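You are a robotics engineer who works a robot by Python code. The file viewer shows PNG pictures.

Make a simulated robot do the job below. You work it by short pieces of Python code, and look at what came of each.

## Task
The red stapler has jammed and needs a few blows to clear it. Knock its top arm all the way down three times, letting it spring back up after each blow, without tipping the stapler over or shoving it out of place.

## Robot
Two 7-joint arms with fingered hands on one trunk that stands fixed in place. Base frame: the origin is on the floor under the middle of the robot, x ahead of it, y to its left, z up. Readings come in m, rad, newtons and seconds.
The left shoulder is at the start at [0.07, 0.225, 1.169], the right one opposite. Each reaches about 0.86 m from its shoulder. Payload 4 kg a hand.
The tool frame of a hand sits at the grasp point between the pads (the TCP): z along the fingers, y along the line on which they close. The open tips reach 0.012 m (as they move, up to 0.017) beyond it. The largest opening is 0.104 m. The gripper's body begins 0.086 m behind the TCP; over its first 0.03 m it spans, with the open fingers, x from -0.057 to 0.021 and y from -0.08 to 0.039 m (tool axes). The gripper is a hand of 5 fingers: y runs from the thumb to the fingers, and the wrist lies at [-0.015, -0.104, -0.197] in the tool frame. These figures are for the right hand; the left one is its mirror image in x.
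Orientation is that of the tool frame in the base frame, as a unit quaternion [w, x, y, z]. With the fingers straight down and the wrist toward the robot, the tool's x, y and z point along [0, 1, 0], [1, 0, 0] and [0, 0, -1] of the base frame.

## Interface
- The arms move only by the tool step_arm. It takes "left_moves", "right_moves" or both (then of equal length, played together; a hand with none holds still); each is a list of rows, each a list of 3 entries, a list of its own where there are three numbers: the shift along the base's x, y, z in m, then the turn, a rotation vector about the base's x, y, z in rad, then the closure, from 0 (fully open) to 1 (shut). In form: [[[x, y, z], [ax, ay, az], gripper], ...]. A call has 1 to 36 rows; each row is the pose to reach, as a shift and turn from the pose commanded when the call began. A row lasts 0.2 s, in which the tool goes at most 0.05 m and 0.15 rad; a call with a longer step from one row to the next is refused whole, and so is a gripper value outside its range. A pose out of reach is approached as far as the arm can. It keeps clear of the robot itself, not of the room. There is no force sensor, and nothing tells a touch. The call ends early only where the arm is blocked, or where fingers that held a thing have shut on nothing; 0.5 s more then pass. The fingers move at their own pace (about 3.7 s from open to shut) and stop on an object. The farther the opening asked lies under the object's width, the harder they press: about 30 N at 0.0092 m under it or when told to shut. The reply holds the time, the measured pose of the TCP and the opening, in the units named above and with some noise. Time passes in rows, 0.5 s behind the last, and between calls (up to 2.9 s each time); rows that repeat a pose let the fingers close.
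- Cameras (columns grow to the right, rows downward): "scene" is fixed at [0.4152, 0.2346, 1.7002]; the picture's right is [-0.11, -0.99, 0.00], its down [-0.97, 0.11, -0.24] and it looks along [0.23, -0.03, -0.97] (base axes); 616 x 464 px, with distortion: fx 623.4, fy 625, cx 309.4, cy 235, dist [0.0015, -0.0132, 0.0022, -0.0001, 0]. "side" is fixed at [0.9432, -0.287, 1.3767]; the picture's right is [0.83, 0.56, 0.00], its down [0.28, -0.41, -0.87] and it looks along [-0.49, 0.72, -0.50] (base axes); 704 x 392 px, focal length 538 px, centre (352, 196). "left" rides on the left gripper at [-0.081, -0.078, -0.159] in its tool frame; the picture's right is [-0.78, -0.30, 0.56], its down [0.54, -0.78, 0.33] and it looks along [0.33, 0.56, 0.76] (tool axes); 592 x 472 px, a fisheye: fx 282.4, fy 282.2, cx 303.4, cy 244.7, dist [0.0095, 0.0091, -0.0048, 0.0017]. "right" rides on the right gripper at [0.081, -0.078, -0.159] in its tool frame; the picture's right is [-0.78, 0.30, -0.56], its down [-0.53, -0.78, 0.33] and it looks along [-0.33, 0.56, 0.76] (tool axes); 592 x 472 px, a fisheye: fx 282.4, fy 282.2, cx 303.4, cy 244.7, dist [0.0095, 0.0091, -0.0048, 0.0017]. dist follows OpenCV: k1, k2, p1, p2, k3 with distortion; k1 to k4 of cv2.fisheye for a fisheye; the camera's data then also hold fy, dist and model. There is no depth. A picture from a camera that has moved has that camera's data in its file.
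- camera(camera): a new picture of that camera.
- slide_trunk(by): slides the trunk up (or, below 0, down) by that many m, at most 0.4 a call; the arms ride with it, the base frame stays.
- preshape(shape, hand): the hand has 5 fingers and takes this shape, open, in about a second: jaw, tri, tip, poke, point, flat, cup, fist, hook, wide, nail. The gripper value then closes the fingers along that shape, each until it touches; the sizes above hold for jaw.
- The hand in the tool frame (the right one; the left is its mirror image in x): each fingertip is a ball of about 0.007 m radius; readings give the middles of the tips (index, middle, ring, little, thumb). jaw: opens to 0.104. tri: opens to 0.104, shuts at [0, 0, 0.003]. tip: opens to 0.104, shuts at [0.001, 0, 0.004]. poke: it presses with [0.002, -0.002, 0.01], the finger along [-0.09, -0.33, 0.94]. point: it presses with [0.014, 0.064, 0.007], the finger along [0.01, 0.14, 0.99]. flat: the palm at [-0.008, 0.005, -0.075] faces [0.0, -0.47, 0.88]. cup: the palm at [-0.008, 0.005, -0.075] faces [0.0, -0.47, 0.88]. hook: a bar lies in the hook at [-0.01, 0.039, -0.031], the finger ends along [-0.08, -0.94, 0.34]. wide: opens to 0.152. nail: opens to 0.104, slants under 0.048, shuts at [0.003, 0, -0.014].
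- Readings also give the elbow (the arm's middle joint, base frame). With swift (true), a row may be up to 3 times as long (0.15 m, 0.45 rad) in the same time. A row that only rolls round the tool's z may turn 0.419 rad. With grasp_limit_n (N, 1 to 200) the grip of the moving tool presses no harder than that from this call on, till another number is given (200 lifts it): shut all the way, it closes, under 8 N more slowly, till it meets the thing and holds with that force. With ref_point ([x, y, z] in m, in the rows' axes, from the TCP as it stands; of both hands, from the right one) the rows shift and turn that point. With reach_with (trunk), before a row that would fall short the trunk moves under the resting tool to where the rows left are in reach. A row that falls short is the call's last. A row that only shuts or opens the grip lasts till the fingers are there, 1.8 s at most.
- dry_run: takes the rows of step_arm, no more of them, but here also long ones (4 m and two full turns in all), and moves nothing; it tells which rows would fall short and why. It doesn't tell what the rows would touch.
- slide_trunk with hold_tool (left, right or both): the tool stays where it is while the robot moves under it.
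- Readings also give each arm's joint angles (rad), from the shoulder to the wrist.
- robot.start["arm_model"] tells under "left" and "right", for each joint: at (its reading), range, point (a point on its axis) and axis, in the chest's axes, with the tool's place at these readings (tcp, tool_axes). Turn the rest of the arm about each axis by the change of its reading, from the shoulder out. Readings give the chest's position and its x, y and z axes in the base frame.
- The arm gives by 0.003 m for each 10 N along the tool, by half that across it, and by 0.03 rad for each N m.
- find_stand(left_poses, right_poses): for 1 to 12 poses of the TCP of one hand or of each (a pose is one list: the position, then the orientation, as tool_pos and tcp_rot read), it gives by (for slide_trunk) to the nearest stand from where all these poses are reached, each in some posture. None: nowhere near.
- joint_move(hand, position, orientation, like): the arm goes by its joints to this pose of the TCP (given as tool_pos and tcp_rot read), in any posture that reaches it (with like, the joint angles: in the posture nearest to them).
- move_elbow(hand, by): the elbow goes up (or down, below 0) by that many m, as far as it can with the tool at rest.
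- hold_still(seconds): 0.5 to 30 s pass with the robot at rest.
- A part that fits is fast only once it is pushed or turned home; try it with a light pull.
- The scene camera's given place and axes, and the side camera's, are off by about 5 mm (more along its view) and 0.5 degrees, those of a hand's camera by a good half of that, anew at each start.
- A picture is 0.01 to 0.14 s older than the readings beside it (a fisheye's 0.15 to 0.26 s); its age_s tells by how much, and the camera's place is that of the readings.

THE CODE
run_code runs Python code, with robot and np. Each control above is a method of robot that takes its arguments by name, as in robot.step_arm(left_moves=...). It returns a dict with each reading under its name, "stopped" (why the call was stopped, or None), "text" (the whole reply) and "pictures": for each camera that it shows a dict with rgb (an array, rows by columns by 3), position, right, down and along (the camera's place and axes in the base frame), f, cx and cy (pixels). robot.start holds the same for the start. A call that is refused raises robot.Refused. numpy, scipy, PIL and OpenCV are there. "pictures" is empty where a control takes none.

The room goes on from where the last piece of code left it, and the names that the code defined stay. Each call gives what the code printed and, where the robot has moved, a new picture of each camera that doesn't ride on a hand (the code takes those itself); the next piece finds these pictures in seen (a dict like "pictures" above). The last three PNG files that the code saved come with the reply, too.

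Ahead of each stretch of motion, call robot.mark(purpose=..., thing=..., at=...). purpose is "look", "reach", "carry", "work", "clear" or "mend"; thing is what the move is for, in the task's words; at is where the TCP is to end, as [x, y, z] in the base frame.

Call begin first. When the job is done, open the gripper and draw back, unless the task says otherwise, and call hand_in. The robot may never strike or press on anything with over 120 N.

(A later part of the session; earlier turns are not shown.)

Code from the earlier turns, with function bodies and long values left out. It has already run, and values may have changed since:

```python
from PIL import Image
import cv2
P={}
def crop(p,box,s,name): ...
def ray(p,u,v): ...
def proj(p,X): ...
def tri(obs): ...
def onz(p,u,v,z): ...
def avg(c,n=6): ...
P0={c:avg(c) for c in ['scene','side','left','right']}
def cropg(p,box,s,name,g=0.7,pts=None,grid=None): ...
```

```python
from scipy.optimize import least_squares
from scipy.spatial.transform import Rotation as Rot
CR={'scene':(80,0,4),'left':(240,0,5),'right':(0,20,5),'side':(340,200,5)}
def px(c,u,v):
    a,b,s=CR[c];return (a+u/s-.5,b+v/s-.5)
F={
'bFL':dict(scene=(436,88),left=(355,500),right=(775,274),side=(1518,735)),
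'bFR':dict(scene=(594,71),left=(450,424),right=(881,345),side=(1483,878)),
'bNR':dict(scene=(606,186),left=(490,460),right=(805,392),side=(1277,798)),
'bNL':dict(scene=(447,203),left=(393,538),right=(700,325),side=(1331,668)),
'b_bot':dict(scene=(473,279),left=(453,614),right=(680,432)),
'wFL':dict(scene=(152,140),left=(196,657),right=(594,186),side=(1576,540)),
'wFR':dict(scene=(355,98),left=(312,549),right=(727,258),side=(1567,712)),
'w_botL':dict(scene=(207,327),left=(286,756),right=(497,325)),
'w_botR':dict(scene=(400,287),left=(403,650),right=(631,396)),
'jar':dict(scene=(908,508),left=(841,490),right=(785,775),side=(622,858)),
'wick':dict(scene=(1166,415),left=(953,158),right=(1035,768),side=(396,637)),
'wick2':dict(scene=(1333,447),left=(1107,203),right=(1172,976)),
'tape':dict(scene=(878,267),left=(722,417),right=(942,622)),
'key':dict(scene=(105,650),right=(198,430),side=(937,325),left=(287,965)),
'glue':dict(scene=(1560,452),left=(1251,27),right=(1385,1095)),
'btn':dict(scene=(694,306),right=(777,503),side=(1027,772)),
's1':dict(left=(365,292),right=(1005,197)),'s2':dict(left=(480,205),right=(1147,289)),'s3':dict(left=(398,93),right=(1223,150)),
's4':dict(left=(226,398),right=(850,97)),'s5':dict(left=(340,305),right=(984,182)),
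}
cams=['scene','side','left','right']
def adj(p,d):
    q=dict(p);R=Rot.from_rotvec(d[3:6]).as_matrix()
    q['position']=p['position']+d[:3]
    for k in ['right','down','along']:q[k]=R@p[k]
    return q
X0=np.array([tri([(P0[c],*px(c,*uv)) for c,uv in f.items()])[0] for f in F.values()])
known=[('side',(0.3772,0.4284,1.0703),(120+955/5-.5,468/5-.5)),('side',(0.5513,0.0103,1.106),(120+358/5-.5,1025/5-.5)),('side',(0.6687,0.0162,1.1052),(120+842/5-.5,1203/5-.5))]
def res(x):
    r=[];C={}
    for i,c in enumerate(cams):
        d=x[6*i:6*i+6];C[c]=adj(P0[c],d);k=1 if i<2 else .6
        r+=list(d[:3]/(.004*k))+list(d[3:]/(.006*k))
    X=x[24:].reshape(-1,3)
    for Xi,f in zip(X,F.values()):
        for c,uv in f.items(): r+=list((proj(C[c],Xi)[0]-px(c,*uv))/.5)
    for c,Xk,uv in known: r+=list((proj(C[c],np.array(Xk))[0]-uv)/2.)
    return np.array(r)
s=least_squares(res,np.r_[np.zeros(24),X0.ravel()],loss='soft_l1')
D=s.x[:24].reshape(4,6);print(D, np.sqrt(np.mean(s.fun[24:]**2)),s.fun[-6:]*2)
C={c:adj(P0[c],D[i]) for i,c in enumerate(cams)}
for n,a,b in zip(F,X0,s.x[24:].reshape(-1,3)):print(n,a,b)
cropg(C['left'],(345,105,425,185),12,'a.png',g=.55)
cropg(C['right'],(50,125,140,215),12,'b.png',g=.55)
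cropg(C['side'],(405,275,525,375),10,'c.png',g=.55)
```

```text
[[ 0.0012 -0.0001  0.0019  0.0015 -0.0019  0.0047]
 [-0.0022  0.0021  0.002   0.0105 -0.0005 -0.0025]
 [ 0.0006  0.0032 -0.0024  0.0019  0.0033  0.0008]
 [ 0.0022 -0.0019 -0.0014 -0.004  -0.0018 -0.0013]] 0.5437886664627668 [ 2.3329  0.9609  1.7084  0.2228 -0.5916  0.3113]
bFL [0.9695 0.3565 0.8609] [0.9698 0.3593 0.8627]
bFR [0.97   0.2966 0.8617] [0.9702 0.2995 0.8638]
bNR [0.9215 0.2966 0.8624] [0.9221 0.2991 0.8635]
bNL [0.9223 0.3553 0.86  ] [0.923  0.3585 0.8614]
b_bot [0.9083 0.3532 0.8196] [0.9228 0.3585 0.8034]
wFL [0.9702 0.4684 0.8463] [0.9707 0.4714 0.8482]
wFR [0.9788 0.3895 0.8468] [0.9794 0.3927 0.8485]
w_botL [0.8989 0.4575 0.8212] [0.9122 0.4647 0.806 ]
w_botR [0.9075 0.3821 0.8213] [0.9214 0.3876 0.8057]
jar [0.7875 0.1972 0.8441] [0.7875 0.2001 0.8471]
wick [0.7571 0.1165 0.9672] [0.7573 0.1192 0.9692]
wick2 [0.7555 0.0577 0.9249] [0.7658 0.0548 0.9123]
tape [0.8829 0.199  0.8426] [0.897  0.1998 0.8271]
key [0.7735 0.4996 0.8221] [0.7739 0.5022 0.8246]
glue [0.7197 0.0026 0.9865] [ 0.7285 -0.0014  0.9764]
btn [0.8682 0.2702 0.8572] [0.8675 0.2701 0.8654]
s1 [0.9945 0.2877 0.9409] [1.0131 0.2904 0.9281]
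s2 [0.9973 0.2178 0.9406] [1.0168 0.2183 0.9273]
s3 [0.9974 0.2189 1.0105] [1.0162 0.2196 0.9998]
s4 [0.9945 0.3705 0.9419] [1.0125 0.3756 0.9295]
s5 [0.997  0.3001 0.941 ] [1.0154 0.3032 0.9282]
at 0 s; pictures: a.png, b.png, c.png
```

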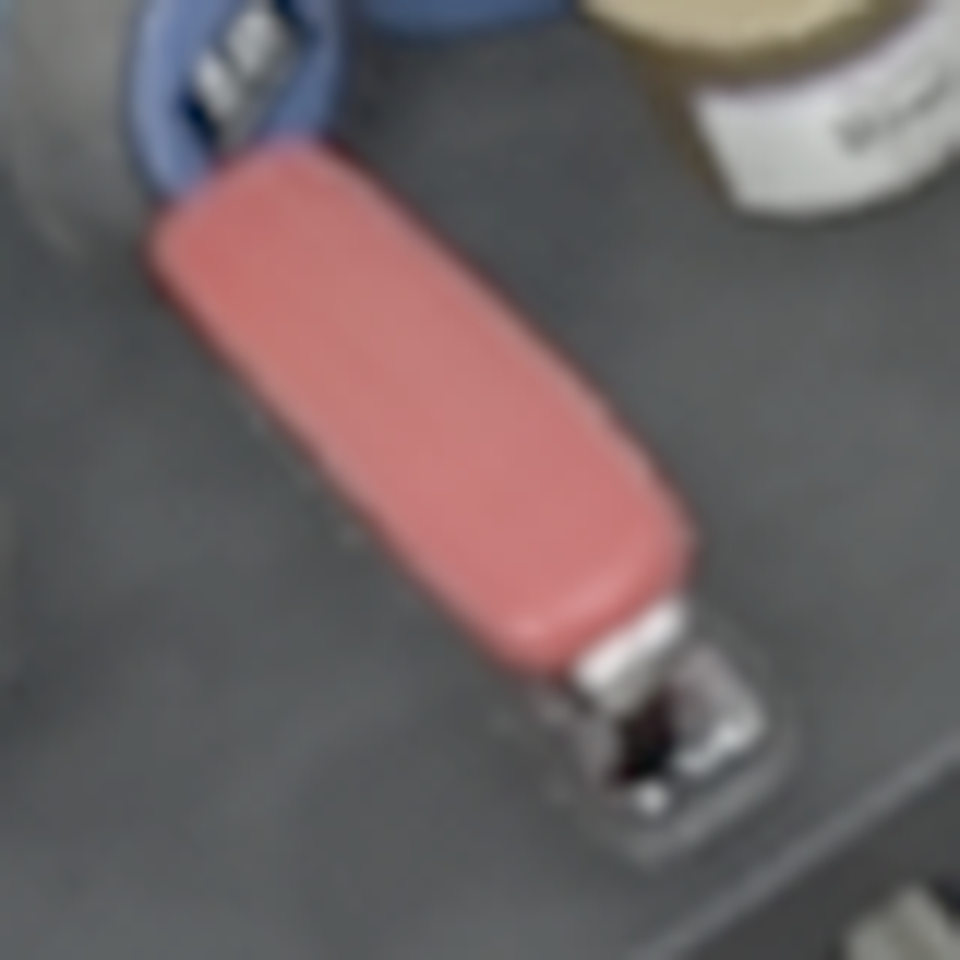

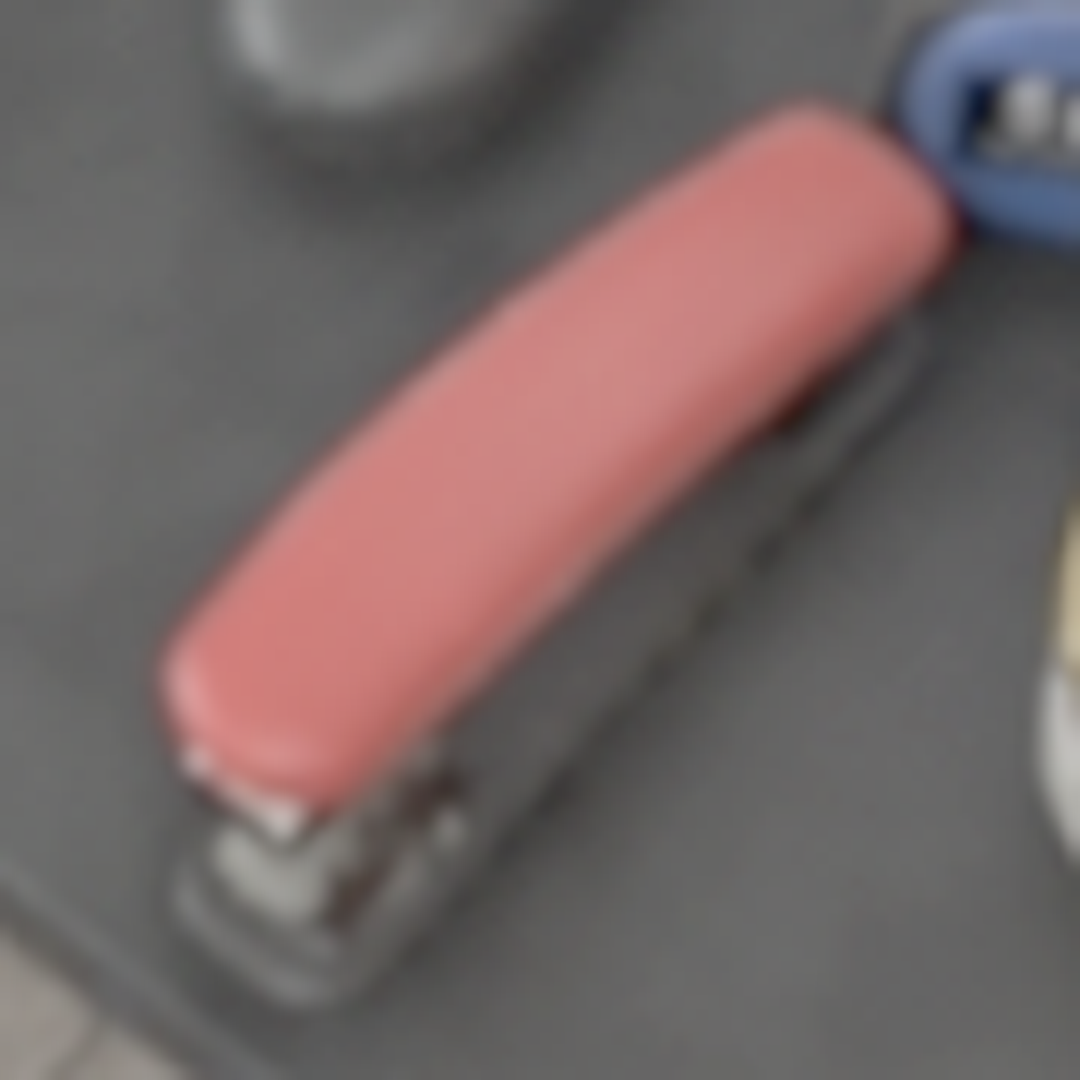

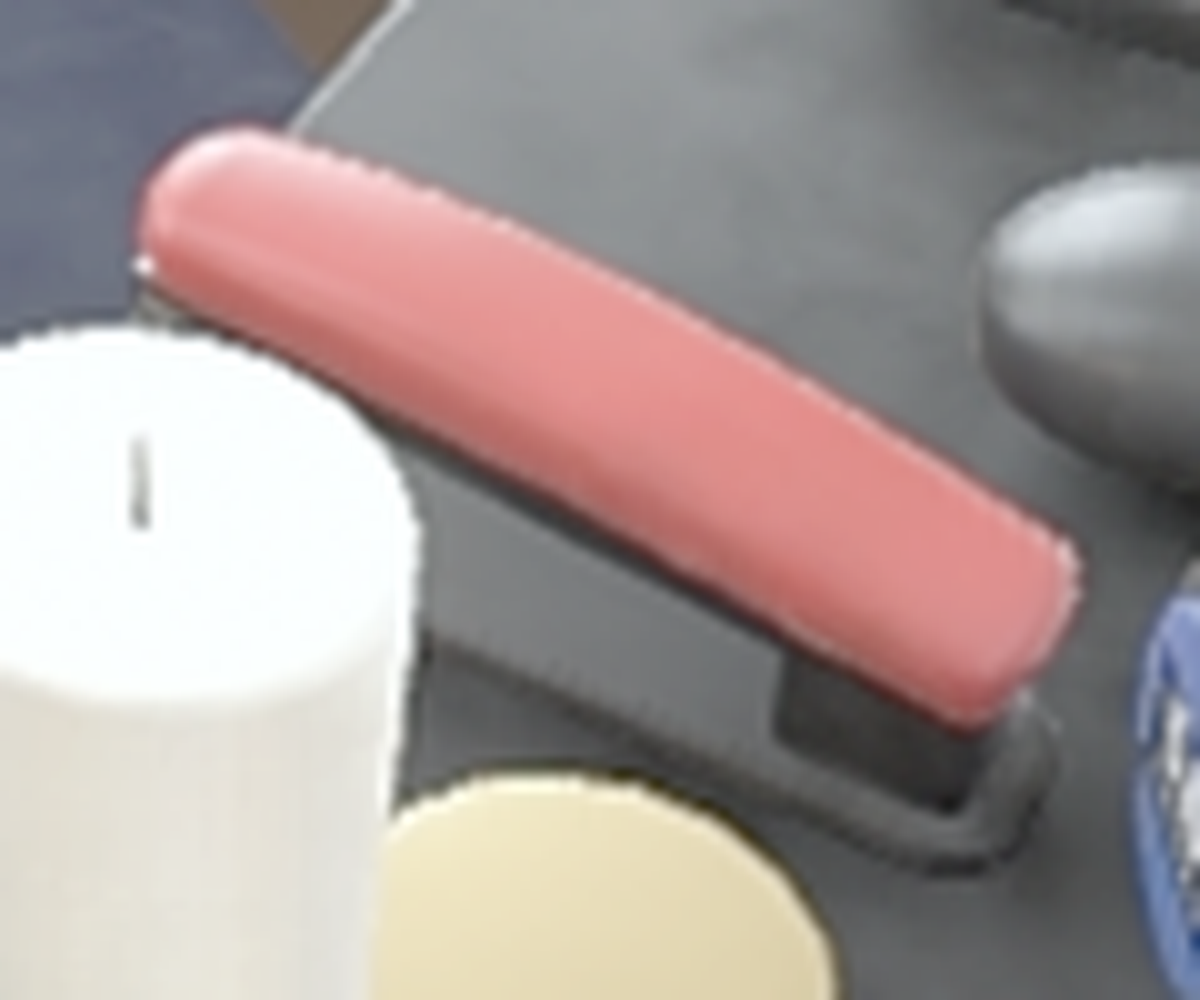

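```python
from scipy.ndimage import map_coordinates
def redness(p):
    a=p['rgb'].astype(float);return a[...,0]-(a[...,1]+a[...,2])/2
xs=np.arange(.66,.83,.002);ys=np.arange(.27,.33,.001);zs=np.arange(.80,.89,.001)
G=np.stack(np.meshgrid(xs,ys,zs,indexing='ij'),-1).reshape(-1,3)
ok=np.ones(len(G),bool)
for c in cams:
    uv=proj(C[c],G);r=redness(C[c]);v=map_coordinates(r,[uv[:,1],uv[:,0]],order=1)
    ok&=v>0.45*np.percentile(v,90)
O=ok.reshape(len(xs),len(ys),len(zs))
for i in range(0,len(xs),3):
    if O[i].any():
        jj,kk=np.nonzero(O[i]);yc=(ys[jj].min()+ys[jj].max())/2;j=np.argmin(abs(ys-yc))
        print(round(xs[i],3),'y',ys[jj].min().round(3),ys[jj].max().round(3),yc.round(4),'top at -10,0,+10,+13mm',[zs[O[i,j+d]].max().round(3) if O[i,j+d].any() else None for d in(-10,0,10,13)],'bot',zs[O[i,j-12]].min().round(3) if O[i,j-12].any() else None)
L=lambda u,v:(C['left'],345+u/12-.5,105+v/12-.5)
R_=lambda u,v:(C['right'],50+u/12-.5,125+v/12-.5)
S=lambda u,v:(C['scene'],200+u/7-.5,100+v/7-.5)
Sd=lambda u,v:(C['side'],405+u/10-.5,275+v/10-.5)
print('base front top',tri([L(720,808),R_(240,960),S(340,833)]))
print('anvil front',tri([L(703,768),R_(262,900),S(338,795)]))
print('mag bright',tri([L(630,645),R_(245,795),S(318,752)]))
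print('mag bottom',tri([L(645,685),R_(243,822)]))
def ony(p,u,v,y):
    o,d=ray(p,u,v);return o+d*(y-o[1])/d[1]
print('side: base lower edge',ony(*Sd(600,728),.281),'upper',ony(*Sd(600,690),.283),'hinge block',ony(*Sd(780,745),.287),ony(*Sd(955,815),.287),ony(*Sd(790,650),.287))
print('mag lower edge',ony(*Sd(420,455),.289),ony(*Sd(760,645),.289),ony(*Sd(143,265),.289))
```

```text
0.678 y 0.285 0.313 0.299 top at -10,0,+10,+13mm [np.float64(0.864), np.float64(0.86), np.float64(0.854), np.float64(0.852)] bot 0.851
0.684 y 0.283 0.316 0.2995 top at -10,0,+10,+13mm [np.float64(0.869), np.float64(0.864), np.float64(0.858), np.float64(0.856)] bot 0.846
0.69 y 0.283 0.316 0.2995 top at -10,0,+10,+13mm [np.float64(0.874), np.float64(0.868), np.float64(0.86), np.float64(0.858)] bot 0.846
0.696 y 0.282 0.317 0.2995 top at -10,0,+10,+13mm [np.float64(0.877), np.float64(0.869), np.float64(0.861), np.float64(0.859)] bot 0.845
0.702 y 0.282 0.317 0.2995 top at -10,0,+10,+13mm [np.float64(0.878), np.float64(0.87), np.float64(0.862), np.float64(0.86)] bot 0.844
0.708 y 0.282 0.317 0.2995 top at -10,0,+10,+13mm [np.float64(0.879), np.float64(0.871), np.float64(0.863), np.float64(0.86)] bot 0.844
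0.714 y 0.282 0.318 0.3 top at -10,0,+10,+13mm [np.float64(0.879), np.float64(0.871), np.float64(0.862), np.float64(0.86)] bot 0.842
0.72 y 0.282 0.317 0.2995 top at -10,0,+10,+13mm [np.float64(0.88), np.float64(0.872), np.float64(0.863), np.float64(0.861)] bot 0.842
0.726 y 0.282 0.317 0.2995 top at -10,0,+10,+13mm [np.float64(0.881), np.float64(0.872), np.float64(0.863), np.float64(0.86)] bot 0.842
0.732 y 0.282 0.317 0.2995 top at -10,0,+10,+13mm [np.float64(0.88), np.float64(0.872), np.float64(0.863), np.float64(0.86)] bot 0.841
0.738 y 0.282 0.317 0.2995 top at -10,0,+10,+13mm [np.float64(0.88), np.float64(0.871), np.float64(0.862), np.float64(0.86)] bot 0.841
0.744 y 0.282 0.317 0.2995 top at -10,0,+10,+13mm [np.float64(0.88), np.float64(0.871), np.float64(0.862), np.float64(0.859)] bot 0.84
0.75 y 0.282 0.317 0.2995 top at -10,0,+10,+13mm [np.float64(0.879), np.float64(0.87), np.float64(0.861), np.float64(0.858)] bot 0.839
0.756 y 0.281 0.317 0.299 top at -10,0,+10,+13mm [np.float64(0.878), np.float64(0.869), np.float64(0.86), np.float64(0.857)] bot 0.838
0.762 y 0.282 0.317 0.2995 top at -10,0,+10,+13mm [np.float64(0.877), np.float64(0.868), np.float64(0.859), np.float64(0.856)] bot 0.837
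0.768 y 0.282 0.317 0.2995 top at -10,0,+10,+13mm [np.float64(0.873), np.float64(0.868), np.float64(0.858), np.float64(0.855)] bot 0.836
0.774 y 0.282 0.317 0.2995 top at -10,0,+10,+13mm [np.float64(0.87), np.float64(0.866), np.float64(0.857), np.float64(0.854)] bot 0.836
0.78 y 0.282 0.317 0.2995 top at -10,0,+10,+13mm [np.float64(0.866), np.float64(0.865), np.float64(0.855), np.float64(0.853)] bot 0.834
0.786 y 0.282 0.317 0.2995 top at -10,0,+10,+13mm [np.float64(0.861), np.float64(0.863), np.float64(0.854), np.float64(0.851)] bot 0.833
0.792 y 0.282 0.317 0.2995 top at -10,0,+10,+13mm [np.float64(0.857), np.float64(0.861), np.float64(0.853), np.float64(0.85)] bot 0.833
0.798 y 0.283 0.317 0.3 top at -10,0,+10,+13mm [np.float64(0.853), np.float64(0.856), np.float64(0.85), np.float64(0.847)] bot 0.831
0.804 y 0.283 0.317 0.3 top at -10,0,+10,+13mm [np.float64(0.848), np.float64(0.851), np.float64(0.848), np.float64(0.845)] bot 0.83
0.81 y 0.284 0.316 0.3 top at -10,0,+10,+13mm [np.float64(0.844), np.float64(0.846), np.float64(0.845), np.float64(0.843)] bot 0.833
base front top (array([0.6681, 0.2998, 0.8092]), [array([0.4, 0.3]), array([-0. , -0.5]), array([ 0.1, -0.1])])
anvil front (array([0.6743, 0.2994, 0.8144]), [array([-0.5, -0.2]), array([0.2, 0.4]), array([0. , 0.4])])
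mag bright (array([0.6759, 0.2996, 0.8437]), [array([0.1, 0.4]), array([-0.1, -0.5]), array([ 0.6, -0.1])])
mag bottom (array([0.6751, 0.3003, 0.8359]), [array([0.2, 0.1]), array([ 0. , -0.2])])
side: base lower edge [0.7585 0.281  0.8054] upper [0.7571 0.283  0.8105] hinge block [0.7829 0.287  0.811 ] [0.8087 0.287  0.8124] [0.782  0.287  0.8289]
mag lower edge [0.7234 0.289  0.8334] [0.7772 0.289  0.8255] [0.6767 0.289  0.8467]
at 0 s; pictures: none, as the robot has not moved
```

```python
robot.mark(purpose='reach',thing='red stapler',at=[0.68,0.29,0.96])
r=robot.preshape(shape='fist',hand='left')
print(r['text'])
P1={c:avg(c,3) for c in ['scene','side','left']}
C1={c:adj(P1[c],D[cams.index(c)]) for c in P1}
def T(r,h='left'):
    q=r[h+'_tcp_rot'];return np.array(r[h+'_tool_pos']),Rot.from_quat([q[1],q[2],q[3],q[0]]).as_matrix()
p,Rm=T(r);tips=p+np.array(r['left_fingertips'])@Rm.T
pts=np.vstack([tips,p])
cropg(C1['side'],(290,0,400,120),9,'a.png',pts=proj(C1['side'],pts))
cropg(C1['scene'],(0,300,160,464),6,'b.png',pts=proj(C1['scene'],pts))
cropg(C1['left'],(100,140,420,440),3,'c.png',pts=proj(C1['left'],pts))
```

```text
time: 1.6
left_tool_pos: [0.4356, 0.4286, 1.0726]
left_tcp_rot: [0.0, 0.707, 0.707, 0.0]
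left_opening: 0.0001
left_shape: fist
left_fingertips: [[-0.0042, -0.0063, -0.0539], [0.0103, -0.0063, -0.0561], [0.0248, -0.0101, -0.0588], [0.0369, -0.012, -0.062], [-0.0216, 0.0206, -0.0183]]
left_joint angles: [0.248, 1.215, 0.372, 2.094, 1.262, -1.691, 0.37]
left_elbow: [0.116, 0.5354, 1.0689]
right_tool_pos: [0.6103, 0.0107, 1.1084]
right_tcp_rot: [0.0, 0.708, 0.706, 0.0]
right_opening: 0.1036
right_shape: jaw
right_fingertips: [[0.0056, 0.0583, 0.0032], [-0.011, 0.0591, 0.0034], [-0.0276, 0.0587, 0.0001], [-0.0428, 0.0568, -0.0188], [-0.0003, -0.0591, 0.0024]]
right_joint angles: [1.442, 0.106, -0.941, 1.443, 0.702, -1.843, 0.951]
right_elbow: [0.4033, -0.2448, 1.1369]
trunk travel left (down, up): [-0.664, 0.276]
chest position: [0.0005, -0.0003, 1.1681]
chest axes: [[1.0, 0.0, -0.0001], [0.0, 1.0, -0.0002], [0.0001, 0.0002, 1.0]]
at 2 s; pictures: scene, side, a.png, b.png, c.png
```

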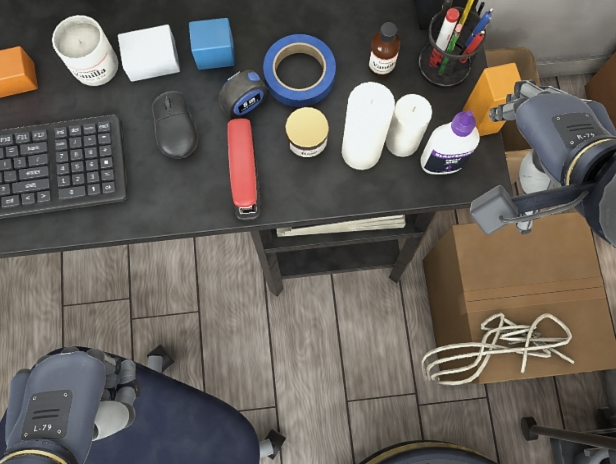

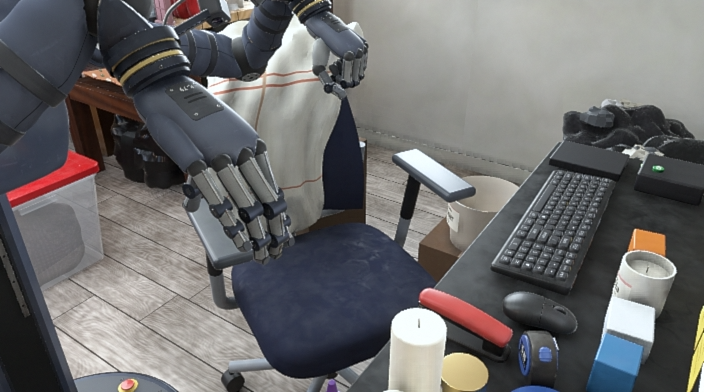

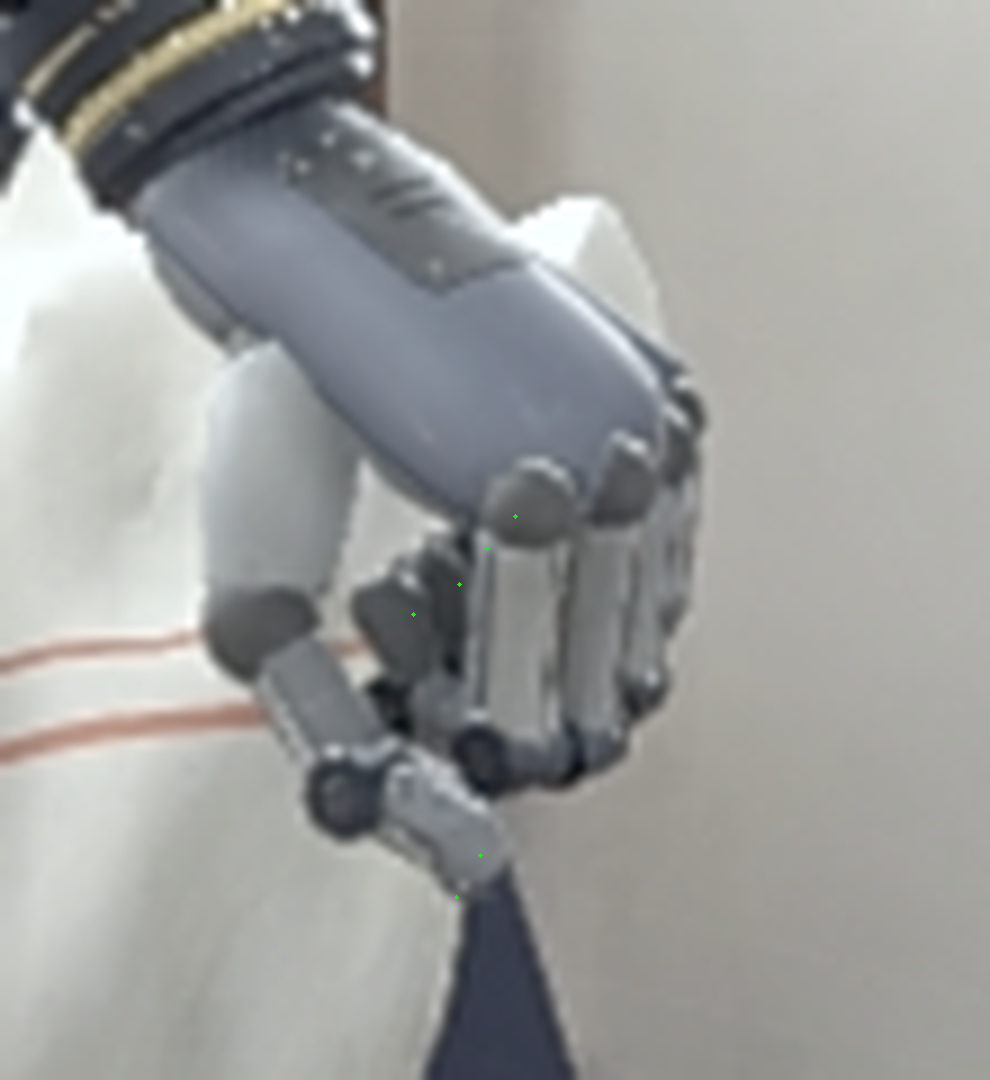

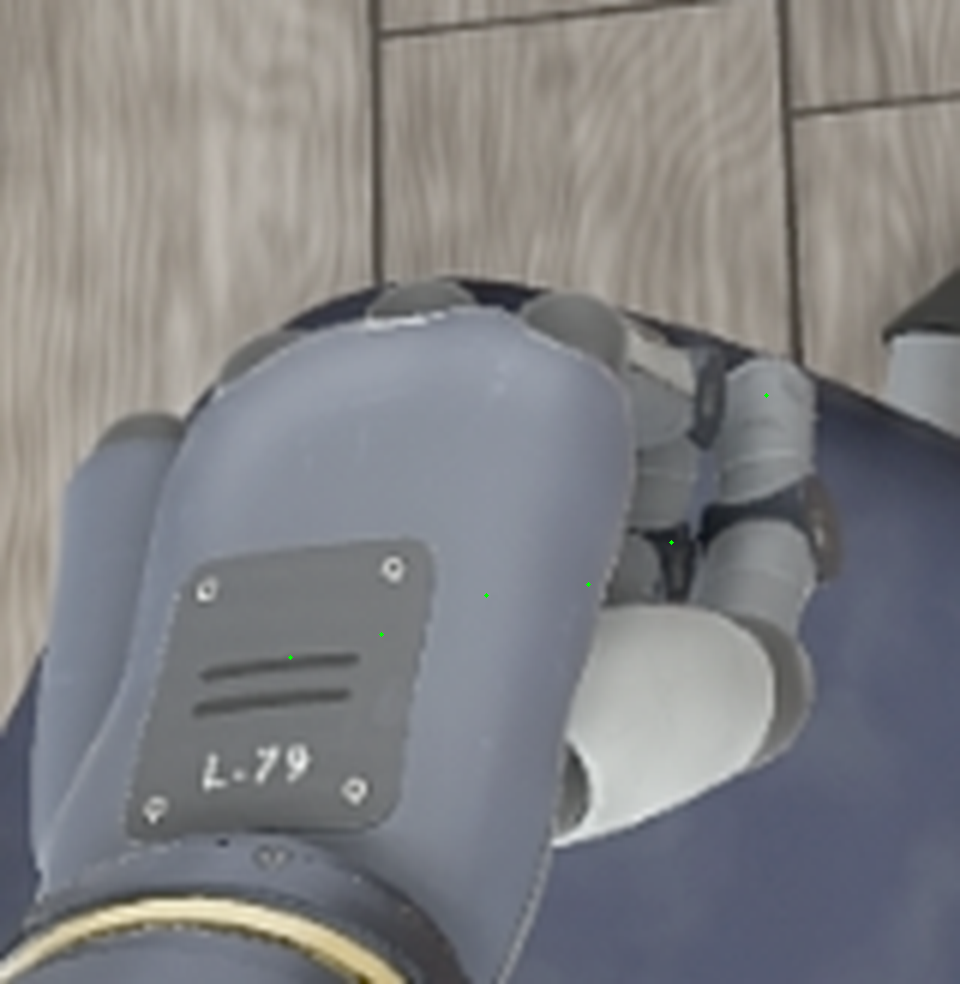

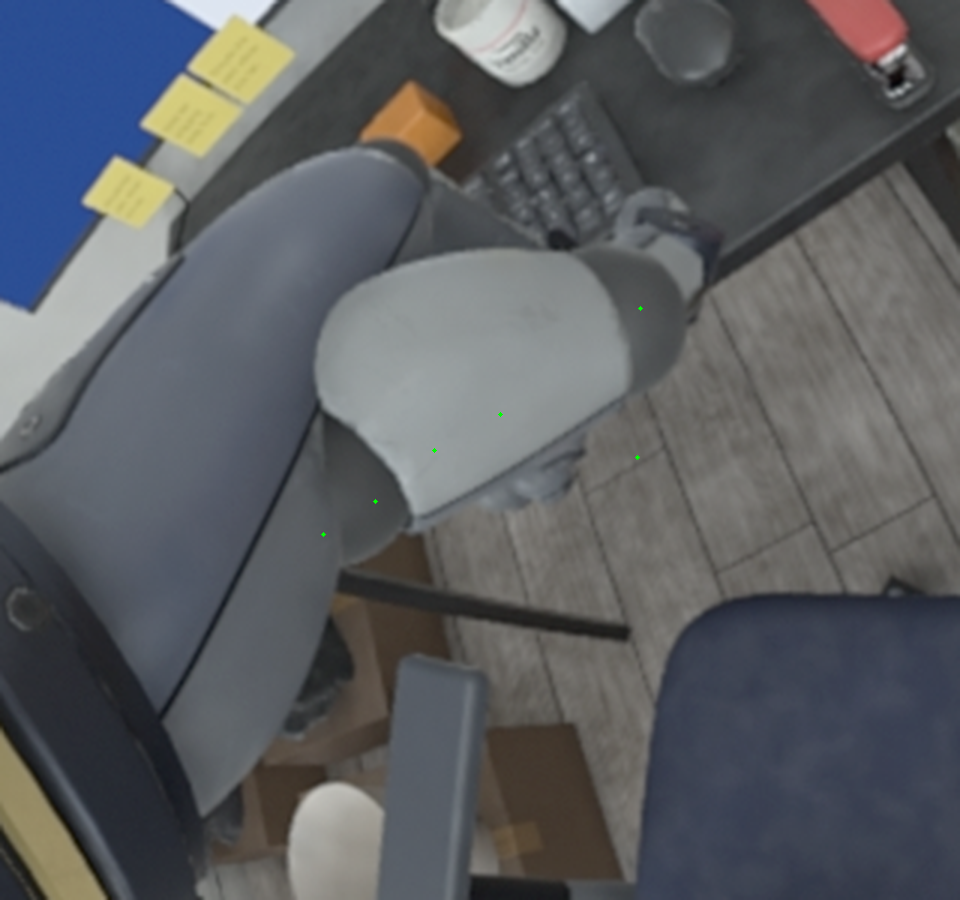

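```python
Sd1=lambda u,v:(290+u/9-.5,v/9-.5)
S1=lambda u,v:(u/6-.5,300+v/6-.5)
known=known[:3]+[('side',tips[4],Sd1(468,848)),('side',tips[0],Sd1(392,612)),('scene',tips[4],S1(767,399))]
s=least_squares(res,s.x,loss='soft_l1');D=s.x[:24].reshape(4,6);print(D,s.fun[-12:]*2)
C={c:adj(P0[c],D[i]) for i,c in enumerate(cams)};C1={c:adj(P1[c],D[cams.index(c)]) for c in P1}
for n,a,b in [('iPIP',(482,762),(708,397)),('iDIP',(390,707),(680,565)),('thIP',(345,800),(825,530)),('iMCP',(530,505),(572,345)),('thtip',(468,848),(767,399))]:
    X,e=tri([(C1['side'],*Sd1(*a)),(C1['scene'],*S1(*b))]);print(n,Rm.T@(X-p),e)
print('mag bright',tri([L(630,645),R_(245,795),S(318,752)]))
R0=np.array([[0,1,0],[1,0,0],[0,0,-1.]]).T
tilt=np.radians(30)
Rs=Rot.from_rotvec([0,tilt,0]).as_matrix()@R0
print(Rs)
kn=np.array([0.0105,0.0295,-0.0435])
for n,v in [('kn',kn),('thumb',[-0.0216,0.0206,-0.0183]),('wrist',[0.015,-0.104,-0.197]),('cam',[-0.081,-0.078,-0.159])]: print(n,Rs@np.array(v))
contact=np.array([0.702,0.2975,0.864+0.008])-Rs@kn
u=np.array([0.15,0,1.])
hover=contact+0.09*u;bottom=contact-0.033*u
print(contact,hover,bottom)
print(robot.dry_run(left_moves=[[list(hover-p),[0,tilt,0],0],[list(bottom-p),[0,tilt,0],0]])['text'])
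```

```text
[[ 0.0014 -0.0002  0.0021  0.0018 -0.0022  0.0043]
 [-0.0023  0.0017  0.0026  0.0093 -0.0008 -0.0046]
 [ 0.0009  0.0033 -0.0024  0.0017  0.0037  0.0009]
 [ 0.0028 -0.0017 -0.0016 -0.0045 -0.0019 -0.0018]] [ 1.5076  0.6591  1.2466  0.2199 -1.0009  0.1757  0.5197  0.501   1.539
 -0.0662  0.1336 -0.079 ]
iPIP [-0.0172  0.0204 -0.0341] [array([ 0.4, -0.1]), array([0.5, 0.5])]
iDIP [-0.0129 -0.004  -0.0386] [array([-0.1,  0. ]), array([-0.1, -0.1])]
thIP [-0.0319 -0.0008 -0.0268] [array([-0.2,  0.1]), array([-0.3, -0.3])]
iMCP [-0.0117  0.0268 -0.0802] [array([ 0.3, -0.1]), array([0.4, 0.4])]
thtip [-0.022   0.0202 -0.0192] [array([ 0.2, -0. ]), array([0.2, 0.2])]
mag bright (array([0.6767, 0.2997, 0.8428]), [array([0.1, 0.4]), array([-0.1, -0.5]), array([ 0.6, -0.1])])
[[ 0.     0.866 -0.5  ]
 [ 1.     0.     0.   ]
 [ 0.    -0.5   -0.866]]
kn [0.0473 0.0105 0.0229]
thumb [ 0.027  -0.0216  0.0055]
wrist [0.0084 0.015  0.2226]
cam [ 0.012  -0.081   0.1767]
[0.6547 0.287  0.8491] [0.6682 0.287  0.9391] [0.6498 0.287  0.8161]
every row is in reach
left fingertips at the last pose, as now bent (base frame): [[0.672, 0.281, 0.867], [0.672, 0.296, 0.869], [0.671, 0.311, 0.873], [0.671, 0.323, 0.876], [0.677, 0.265, 0.824]]
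at 2 s; pictures: scene, side
```

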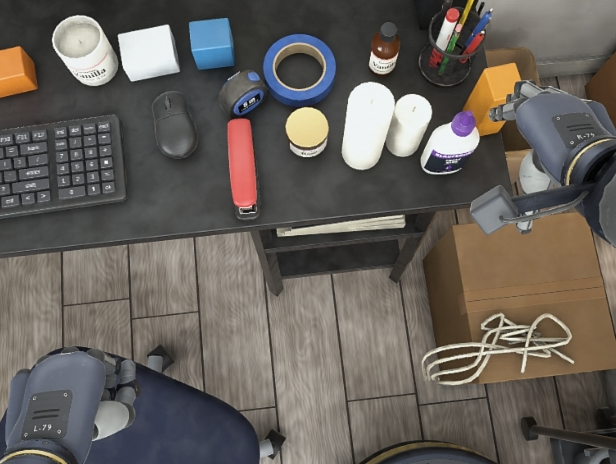

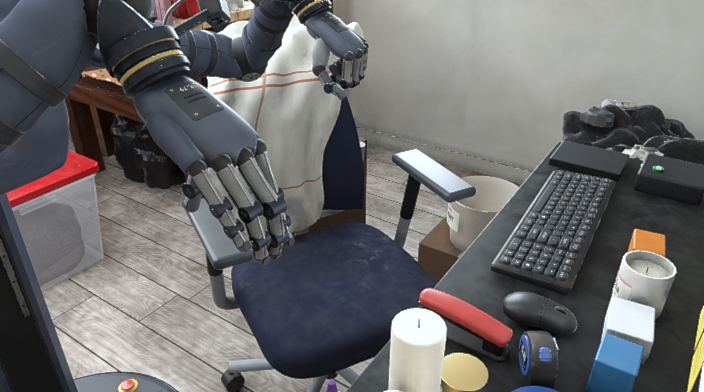

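```python
kn=np.array([0.0095,0.026,-0.036])
contact=np.array([0.702,0.298,0.863+0.007])-Rs@kn
hover=contact+0.085*u
print(contact,hover)
robot.mark(purpose='reach',thing='red stapler',at=[float(v) for v in hover])
w=np.cumsum([0.02,0.038,0.046,0.047,0.047,0.043,0.036,0.028]);w/=w[-1]
p_cmd=np.array([0.4357,0.4285,1.0725])
rows=[[[float(v) for v in (hover-p_cmd)*k],[0,float(tilt*k),0],0] for k in w]
r=robot.step_arm(left_moves=rows)
early=robot.camera(camera='left')
print(r['text'],r['pictures'].keys(),early.keys(),early['pictures']['left']['age_s'])
later=[robot.camera(camera='left')['pictures']['left'] for i in range(4)]
print([q['position'] for q in [early['pictures']['left']]+later])
P2={c:avg(c,3) for c in cams}
C2={c:adj(P2[c],D[cams.index(c)]) for c in P2}
p,Rm=T(r);tips=p+np.array(r['left_fingertips'])@Rm.T
pts=np.vstack([tips,p+Rm@kn,[0.702,0.2995,0.863]])
cropg(C2['side'],(380,170,530,370),6,'a.png',pts=proj(C2['side'],pts))
cropg(C2['right'],(0,60,160,230),6,'b.png',pts=proj(C2['right'],pts))
cropg(P2['left'],(0,0,592,472),2,'c.png',pts=proj(P2['left'],pts))
```

```text
[0.6615 0.2885 0.8518] [0.6742 0.2885 0.9368]
time: 3.9
left_tool_pos: [0.6728, 0.2895, 0.9375]
left_tcp_rot: [-0.183, 0.685, 0.682, -0.18]
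left_opening: 0.0001
left_shape: fist
left_fingertips: [[-0.0046, -0.0052, -0.0577], [0.0096, -0.0072, -0.0574], [0.0251, -0.0102, -0.0637], [0.0374, -0.0101, -0.067], [-0.0198, 0.0175, -0.0194]]
left_joint angles: [1.311, 0.36, -0.74, 0.689, 0.812, -1.679, 0.126]
left_elbow: [0.3786, 0.3281, 1.1015]
right_tool_pos: [0.6102, 0.011, 1.1082]
right_tcp_rot: [0.0, 0.708, 0.706, 0.0]
right_opening: 0.1036
right_shape: jaw
right_fingertips: [[0.0056, 0.0583, 0.0032], [-0.011, 0.0591, 0.0034], [-0.0276, 0.0587, 0.0001], [-0.0428, 0.0568, -0.0188], [-0.0003, -0.0591, 0.0024]]
right_joint angles: [1.442, 0.105, -0.942, 1.443, 0.702, -1.843, 0.951]
right_elbow: [0.4033, -0.2448, 1.1369]
left joints allow a turn about the tool's z of: [0.349, -0.873]
trunk travel left (down, up): [-0.664, 0.276]
chest position: [0.0001, 0.0009, 1.168]
chest axes: [[1.0, 0.0001, 0.0002], [-0.0001, 1.0, -0.0008], [-0.0002, 0.0008, 1.0]] dict_keys([]) dict_keys(['stopped', 'text', 'taken', 'pictures']) 0.231
[array([0.6835, 0.209 , 1.1144]), array([0.6835, 0.209 , 1.1144]), array([0.6835, 0.209 , 1.1144]), array([0.6835, 0.209 , 1.1144]), array([0.6835, 0.209 , 1.1144])]
at 4 s; pictures: scene, side, a.png, b.png, c.png
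```

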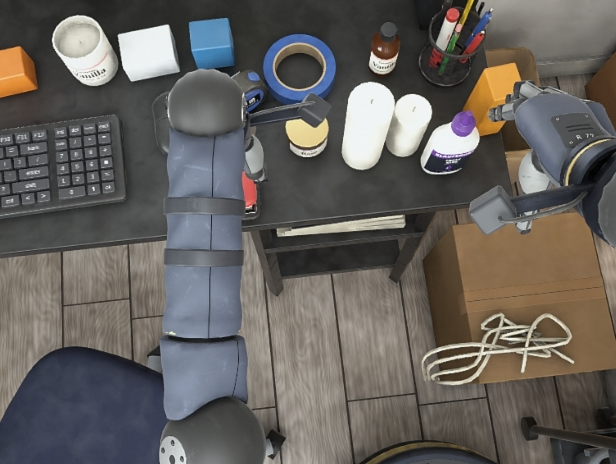

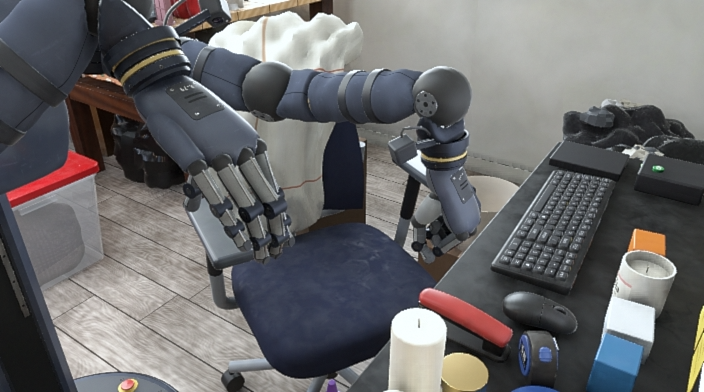

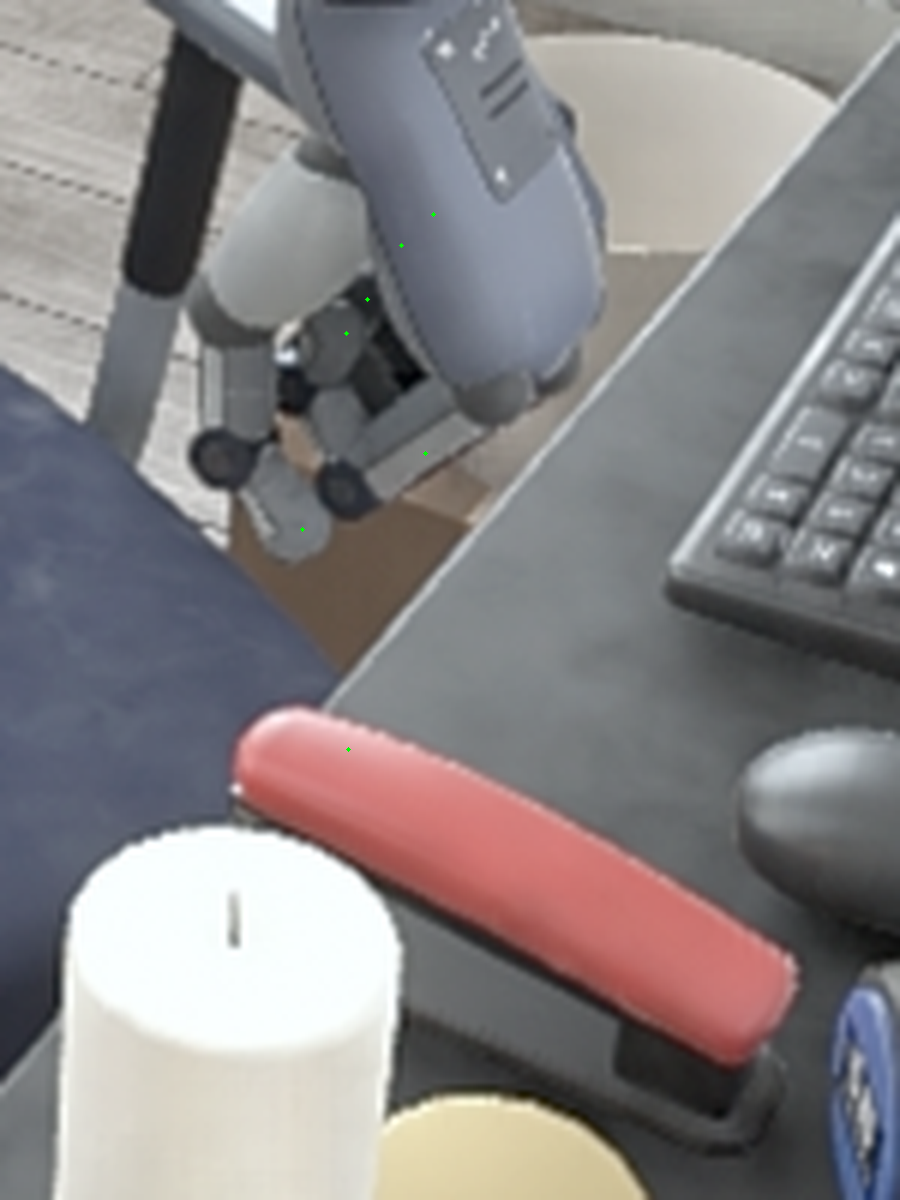

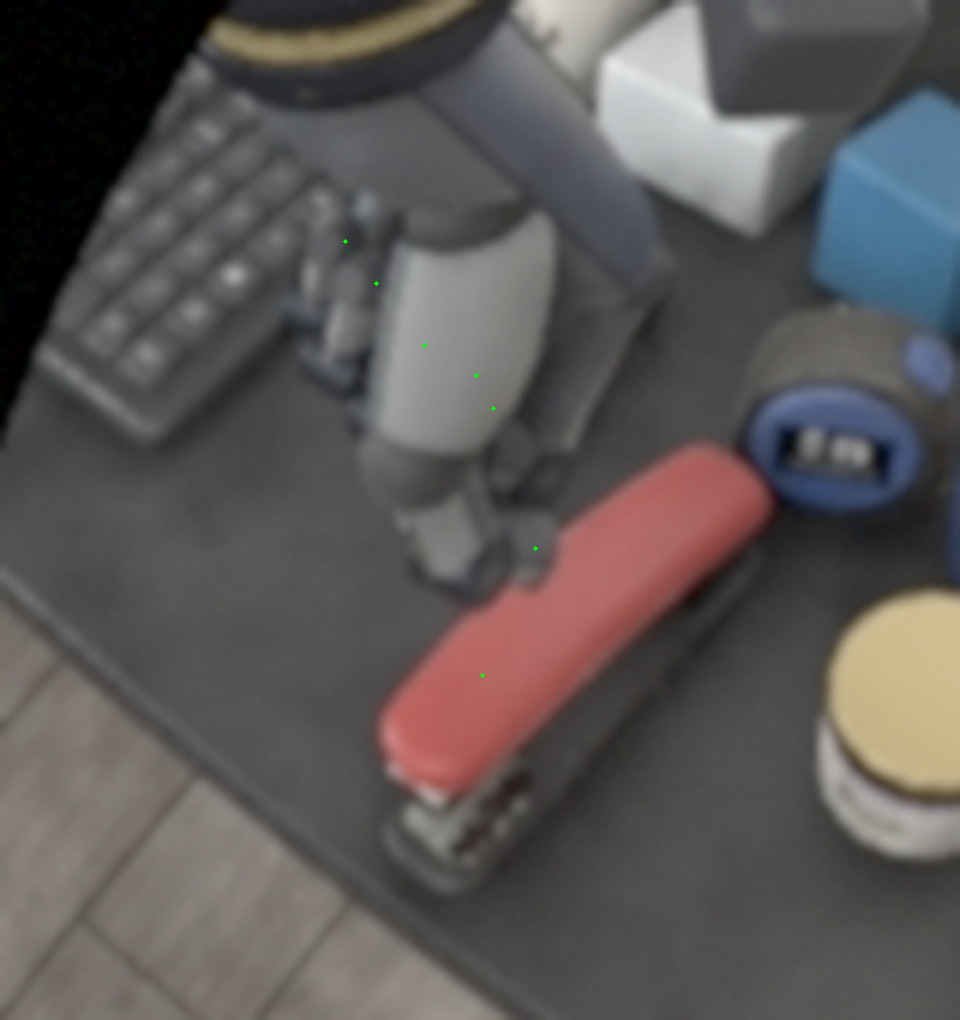

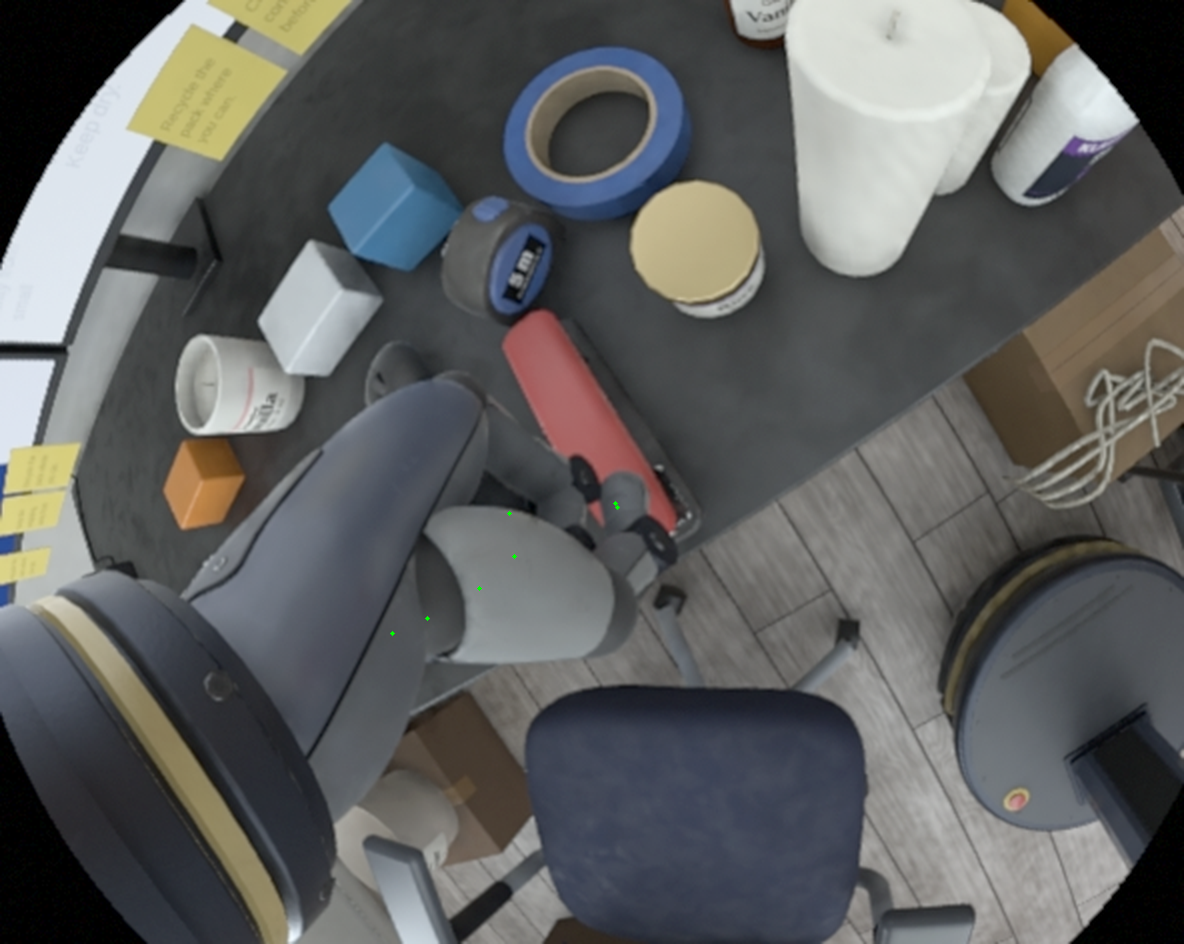

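```python
g=lambda q:cv2.cvtColor(q['rgb'],cv2.COLOR_RGB2GRAY)
pt0=cv2.goodFeaturesToTrack(g(later[-1])[:190,:],40,.05,8)
for q in [early['pictures']['left']]+later[:-1]+[P2['left'],robot.camera(camera='left')['pictures']['left']]:
    pt1,st_,_=cv2.calcOpticalFlowPyrLK(g(later[-1]),g(q),pt0,None);print(q['age_s'],np.median((pt1-pt0)[:,0],0),q['position'])
P2={c:avg(c,4) for c in cams}
C2={c:adj(P2[c],D[cams.index(c)]) for c in P2}
cropg(P2['left'],(120,0,470,290),5,'a.png')
cropg(P2['left'],(270,200,370,300),10,'b.png',g=.55)
cropg(P2['side'],(400,195,490,275),12,'c.png',g=.55)
```

```text
0.231 [-0.0014 -0.024 ] [0.6835 0.209  1.1144]
0.231 [-0.0028 -0.0002] [0.6835 0.209  1.1144]
0.231 [-0.0018 -0.0031] [0.6835 0.209  1.1144]
0.231 [-0.0014 -0.0083] [0.6835 0.209  1.1144]
0.231 [ 0.0018 -0.0078] [0.6835 0.209  1.1144]
0.231 [ 0.0014 -0.0009] [0.6835 0.209  1.1144]
at 4 s; pictures: a.png, b.png, c.png
```

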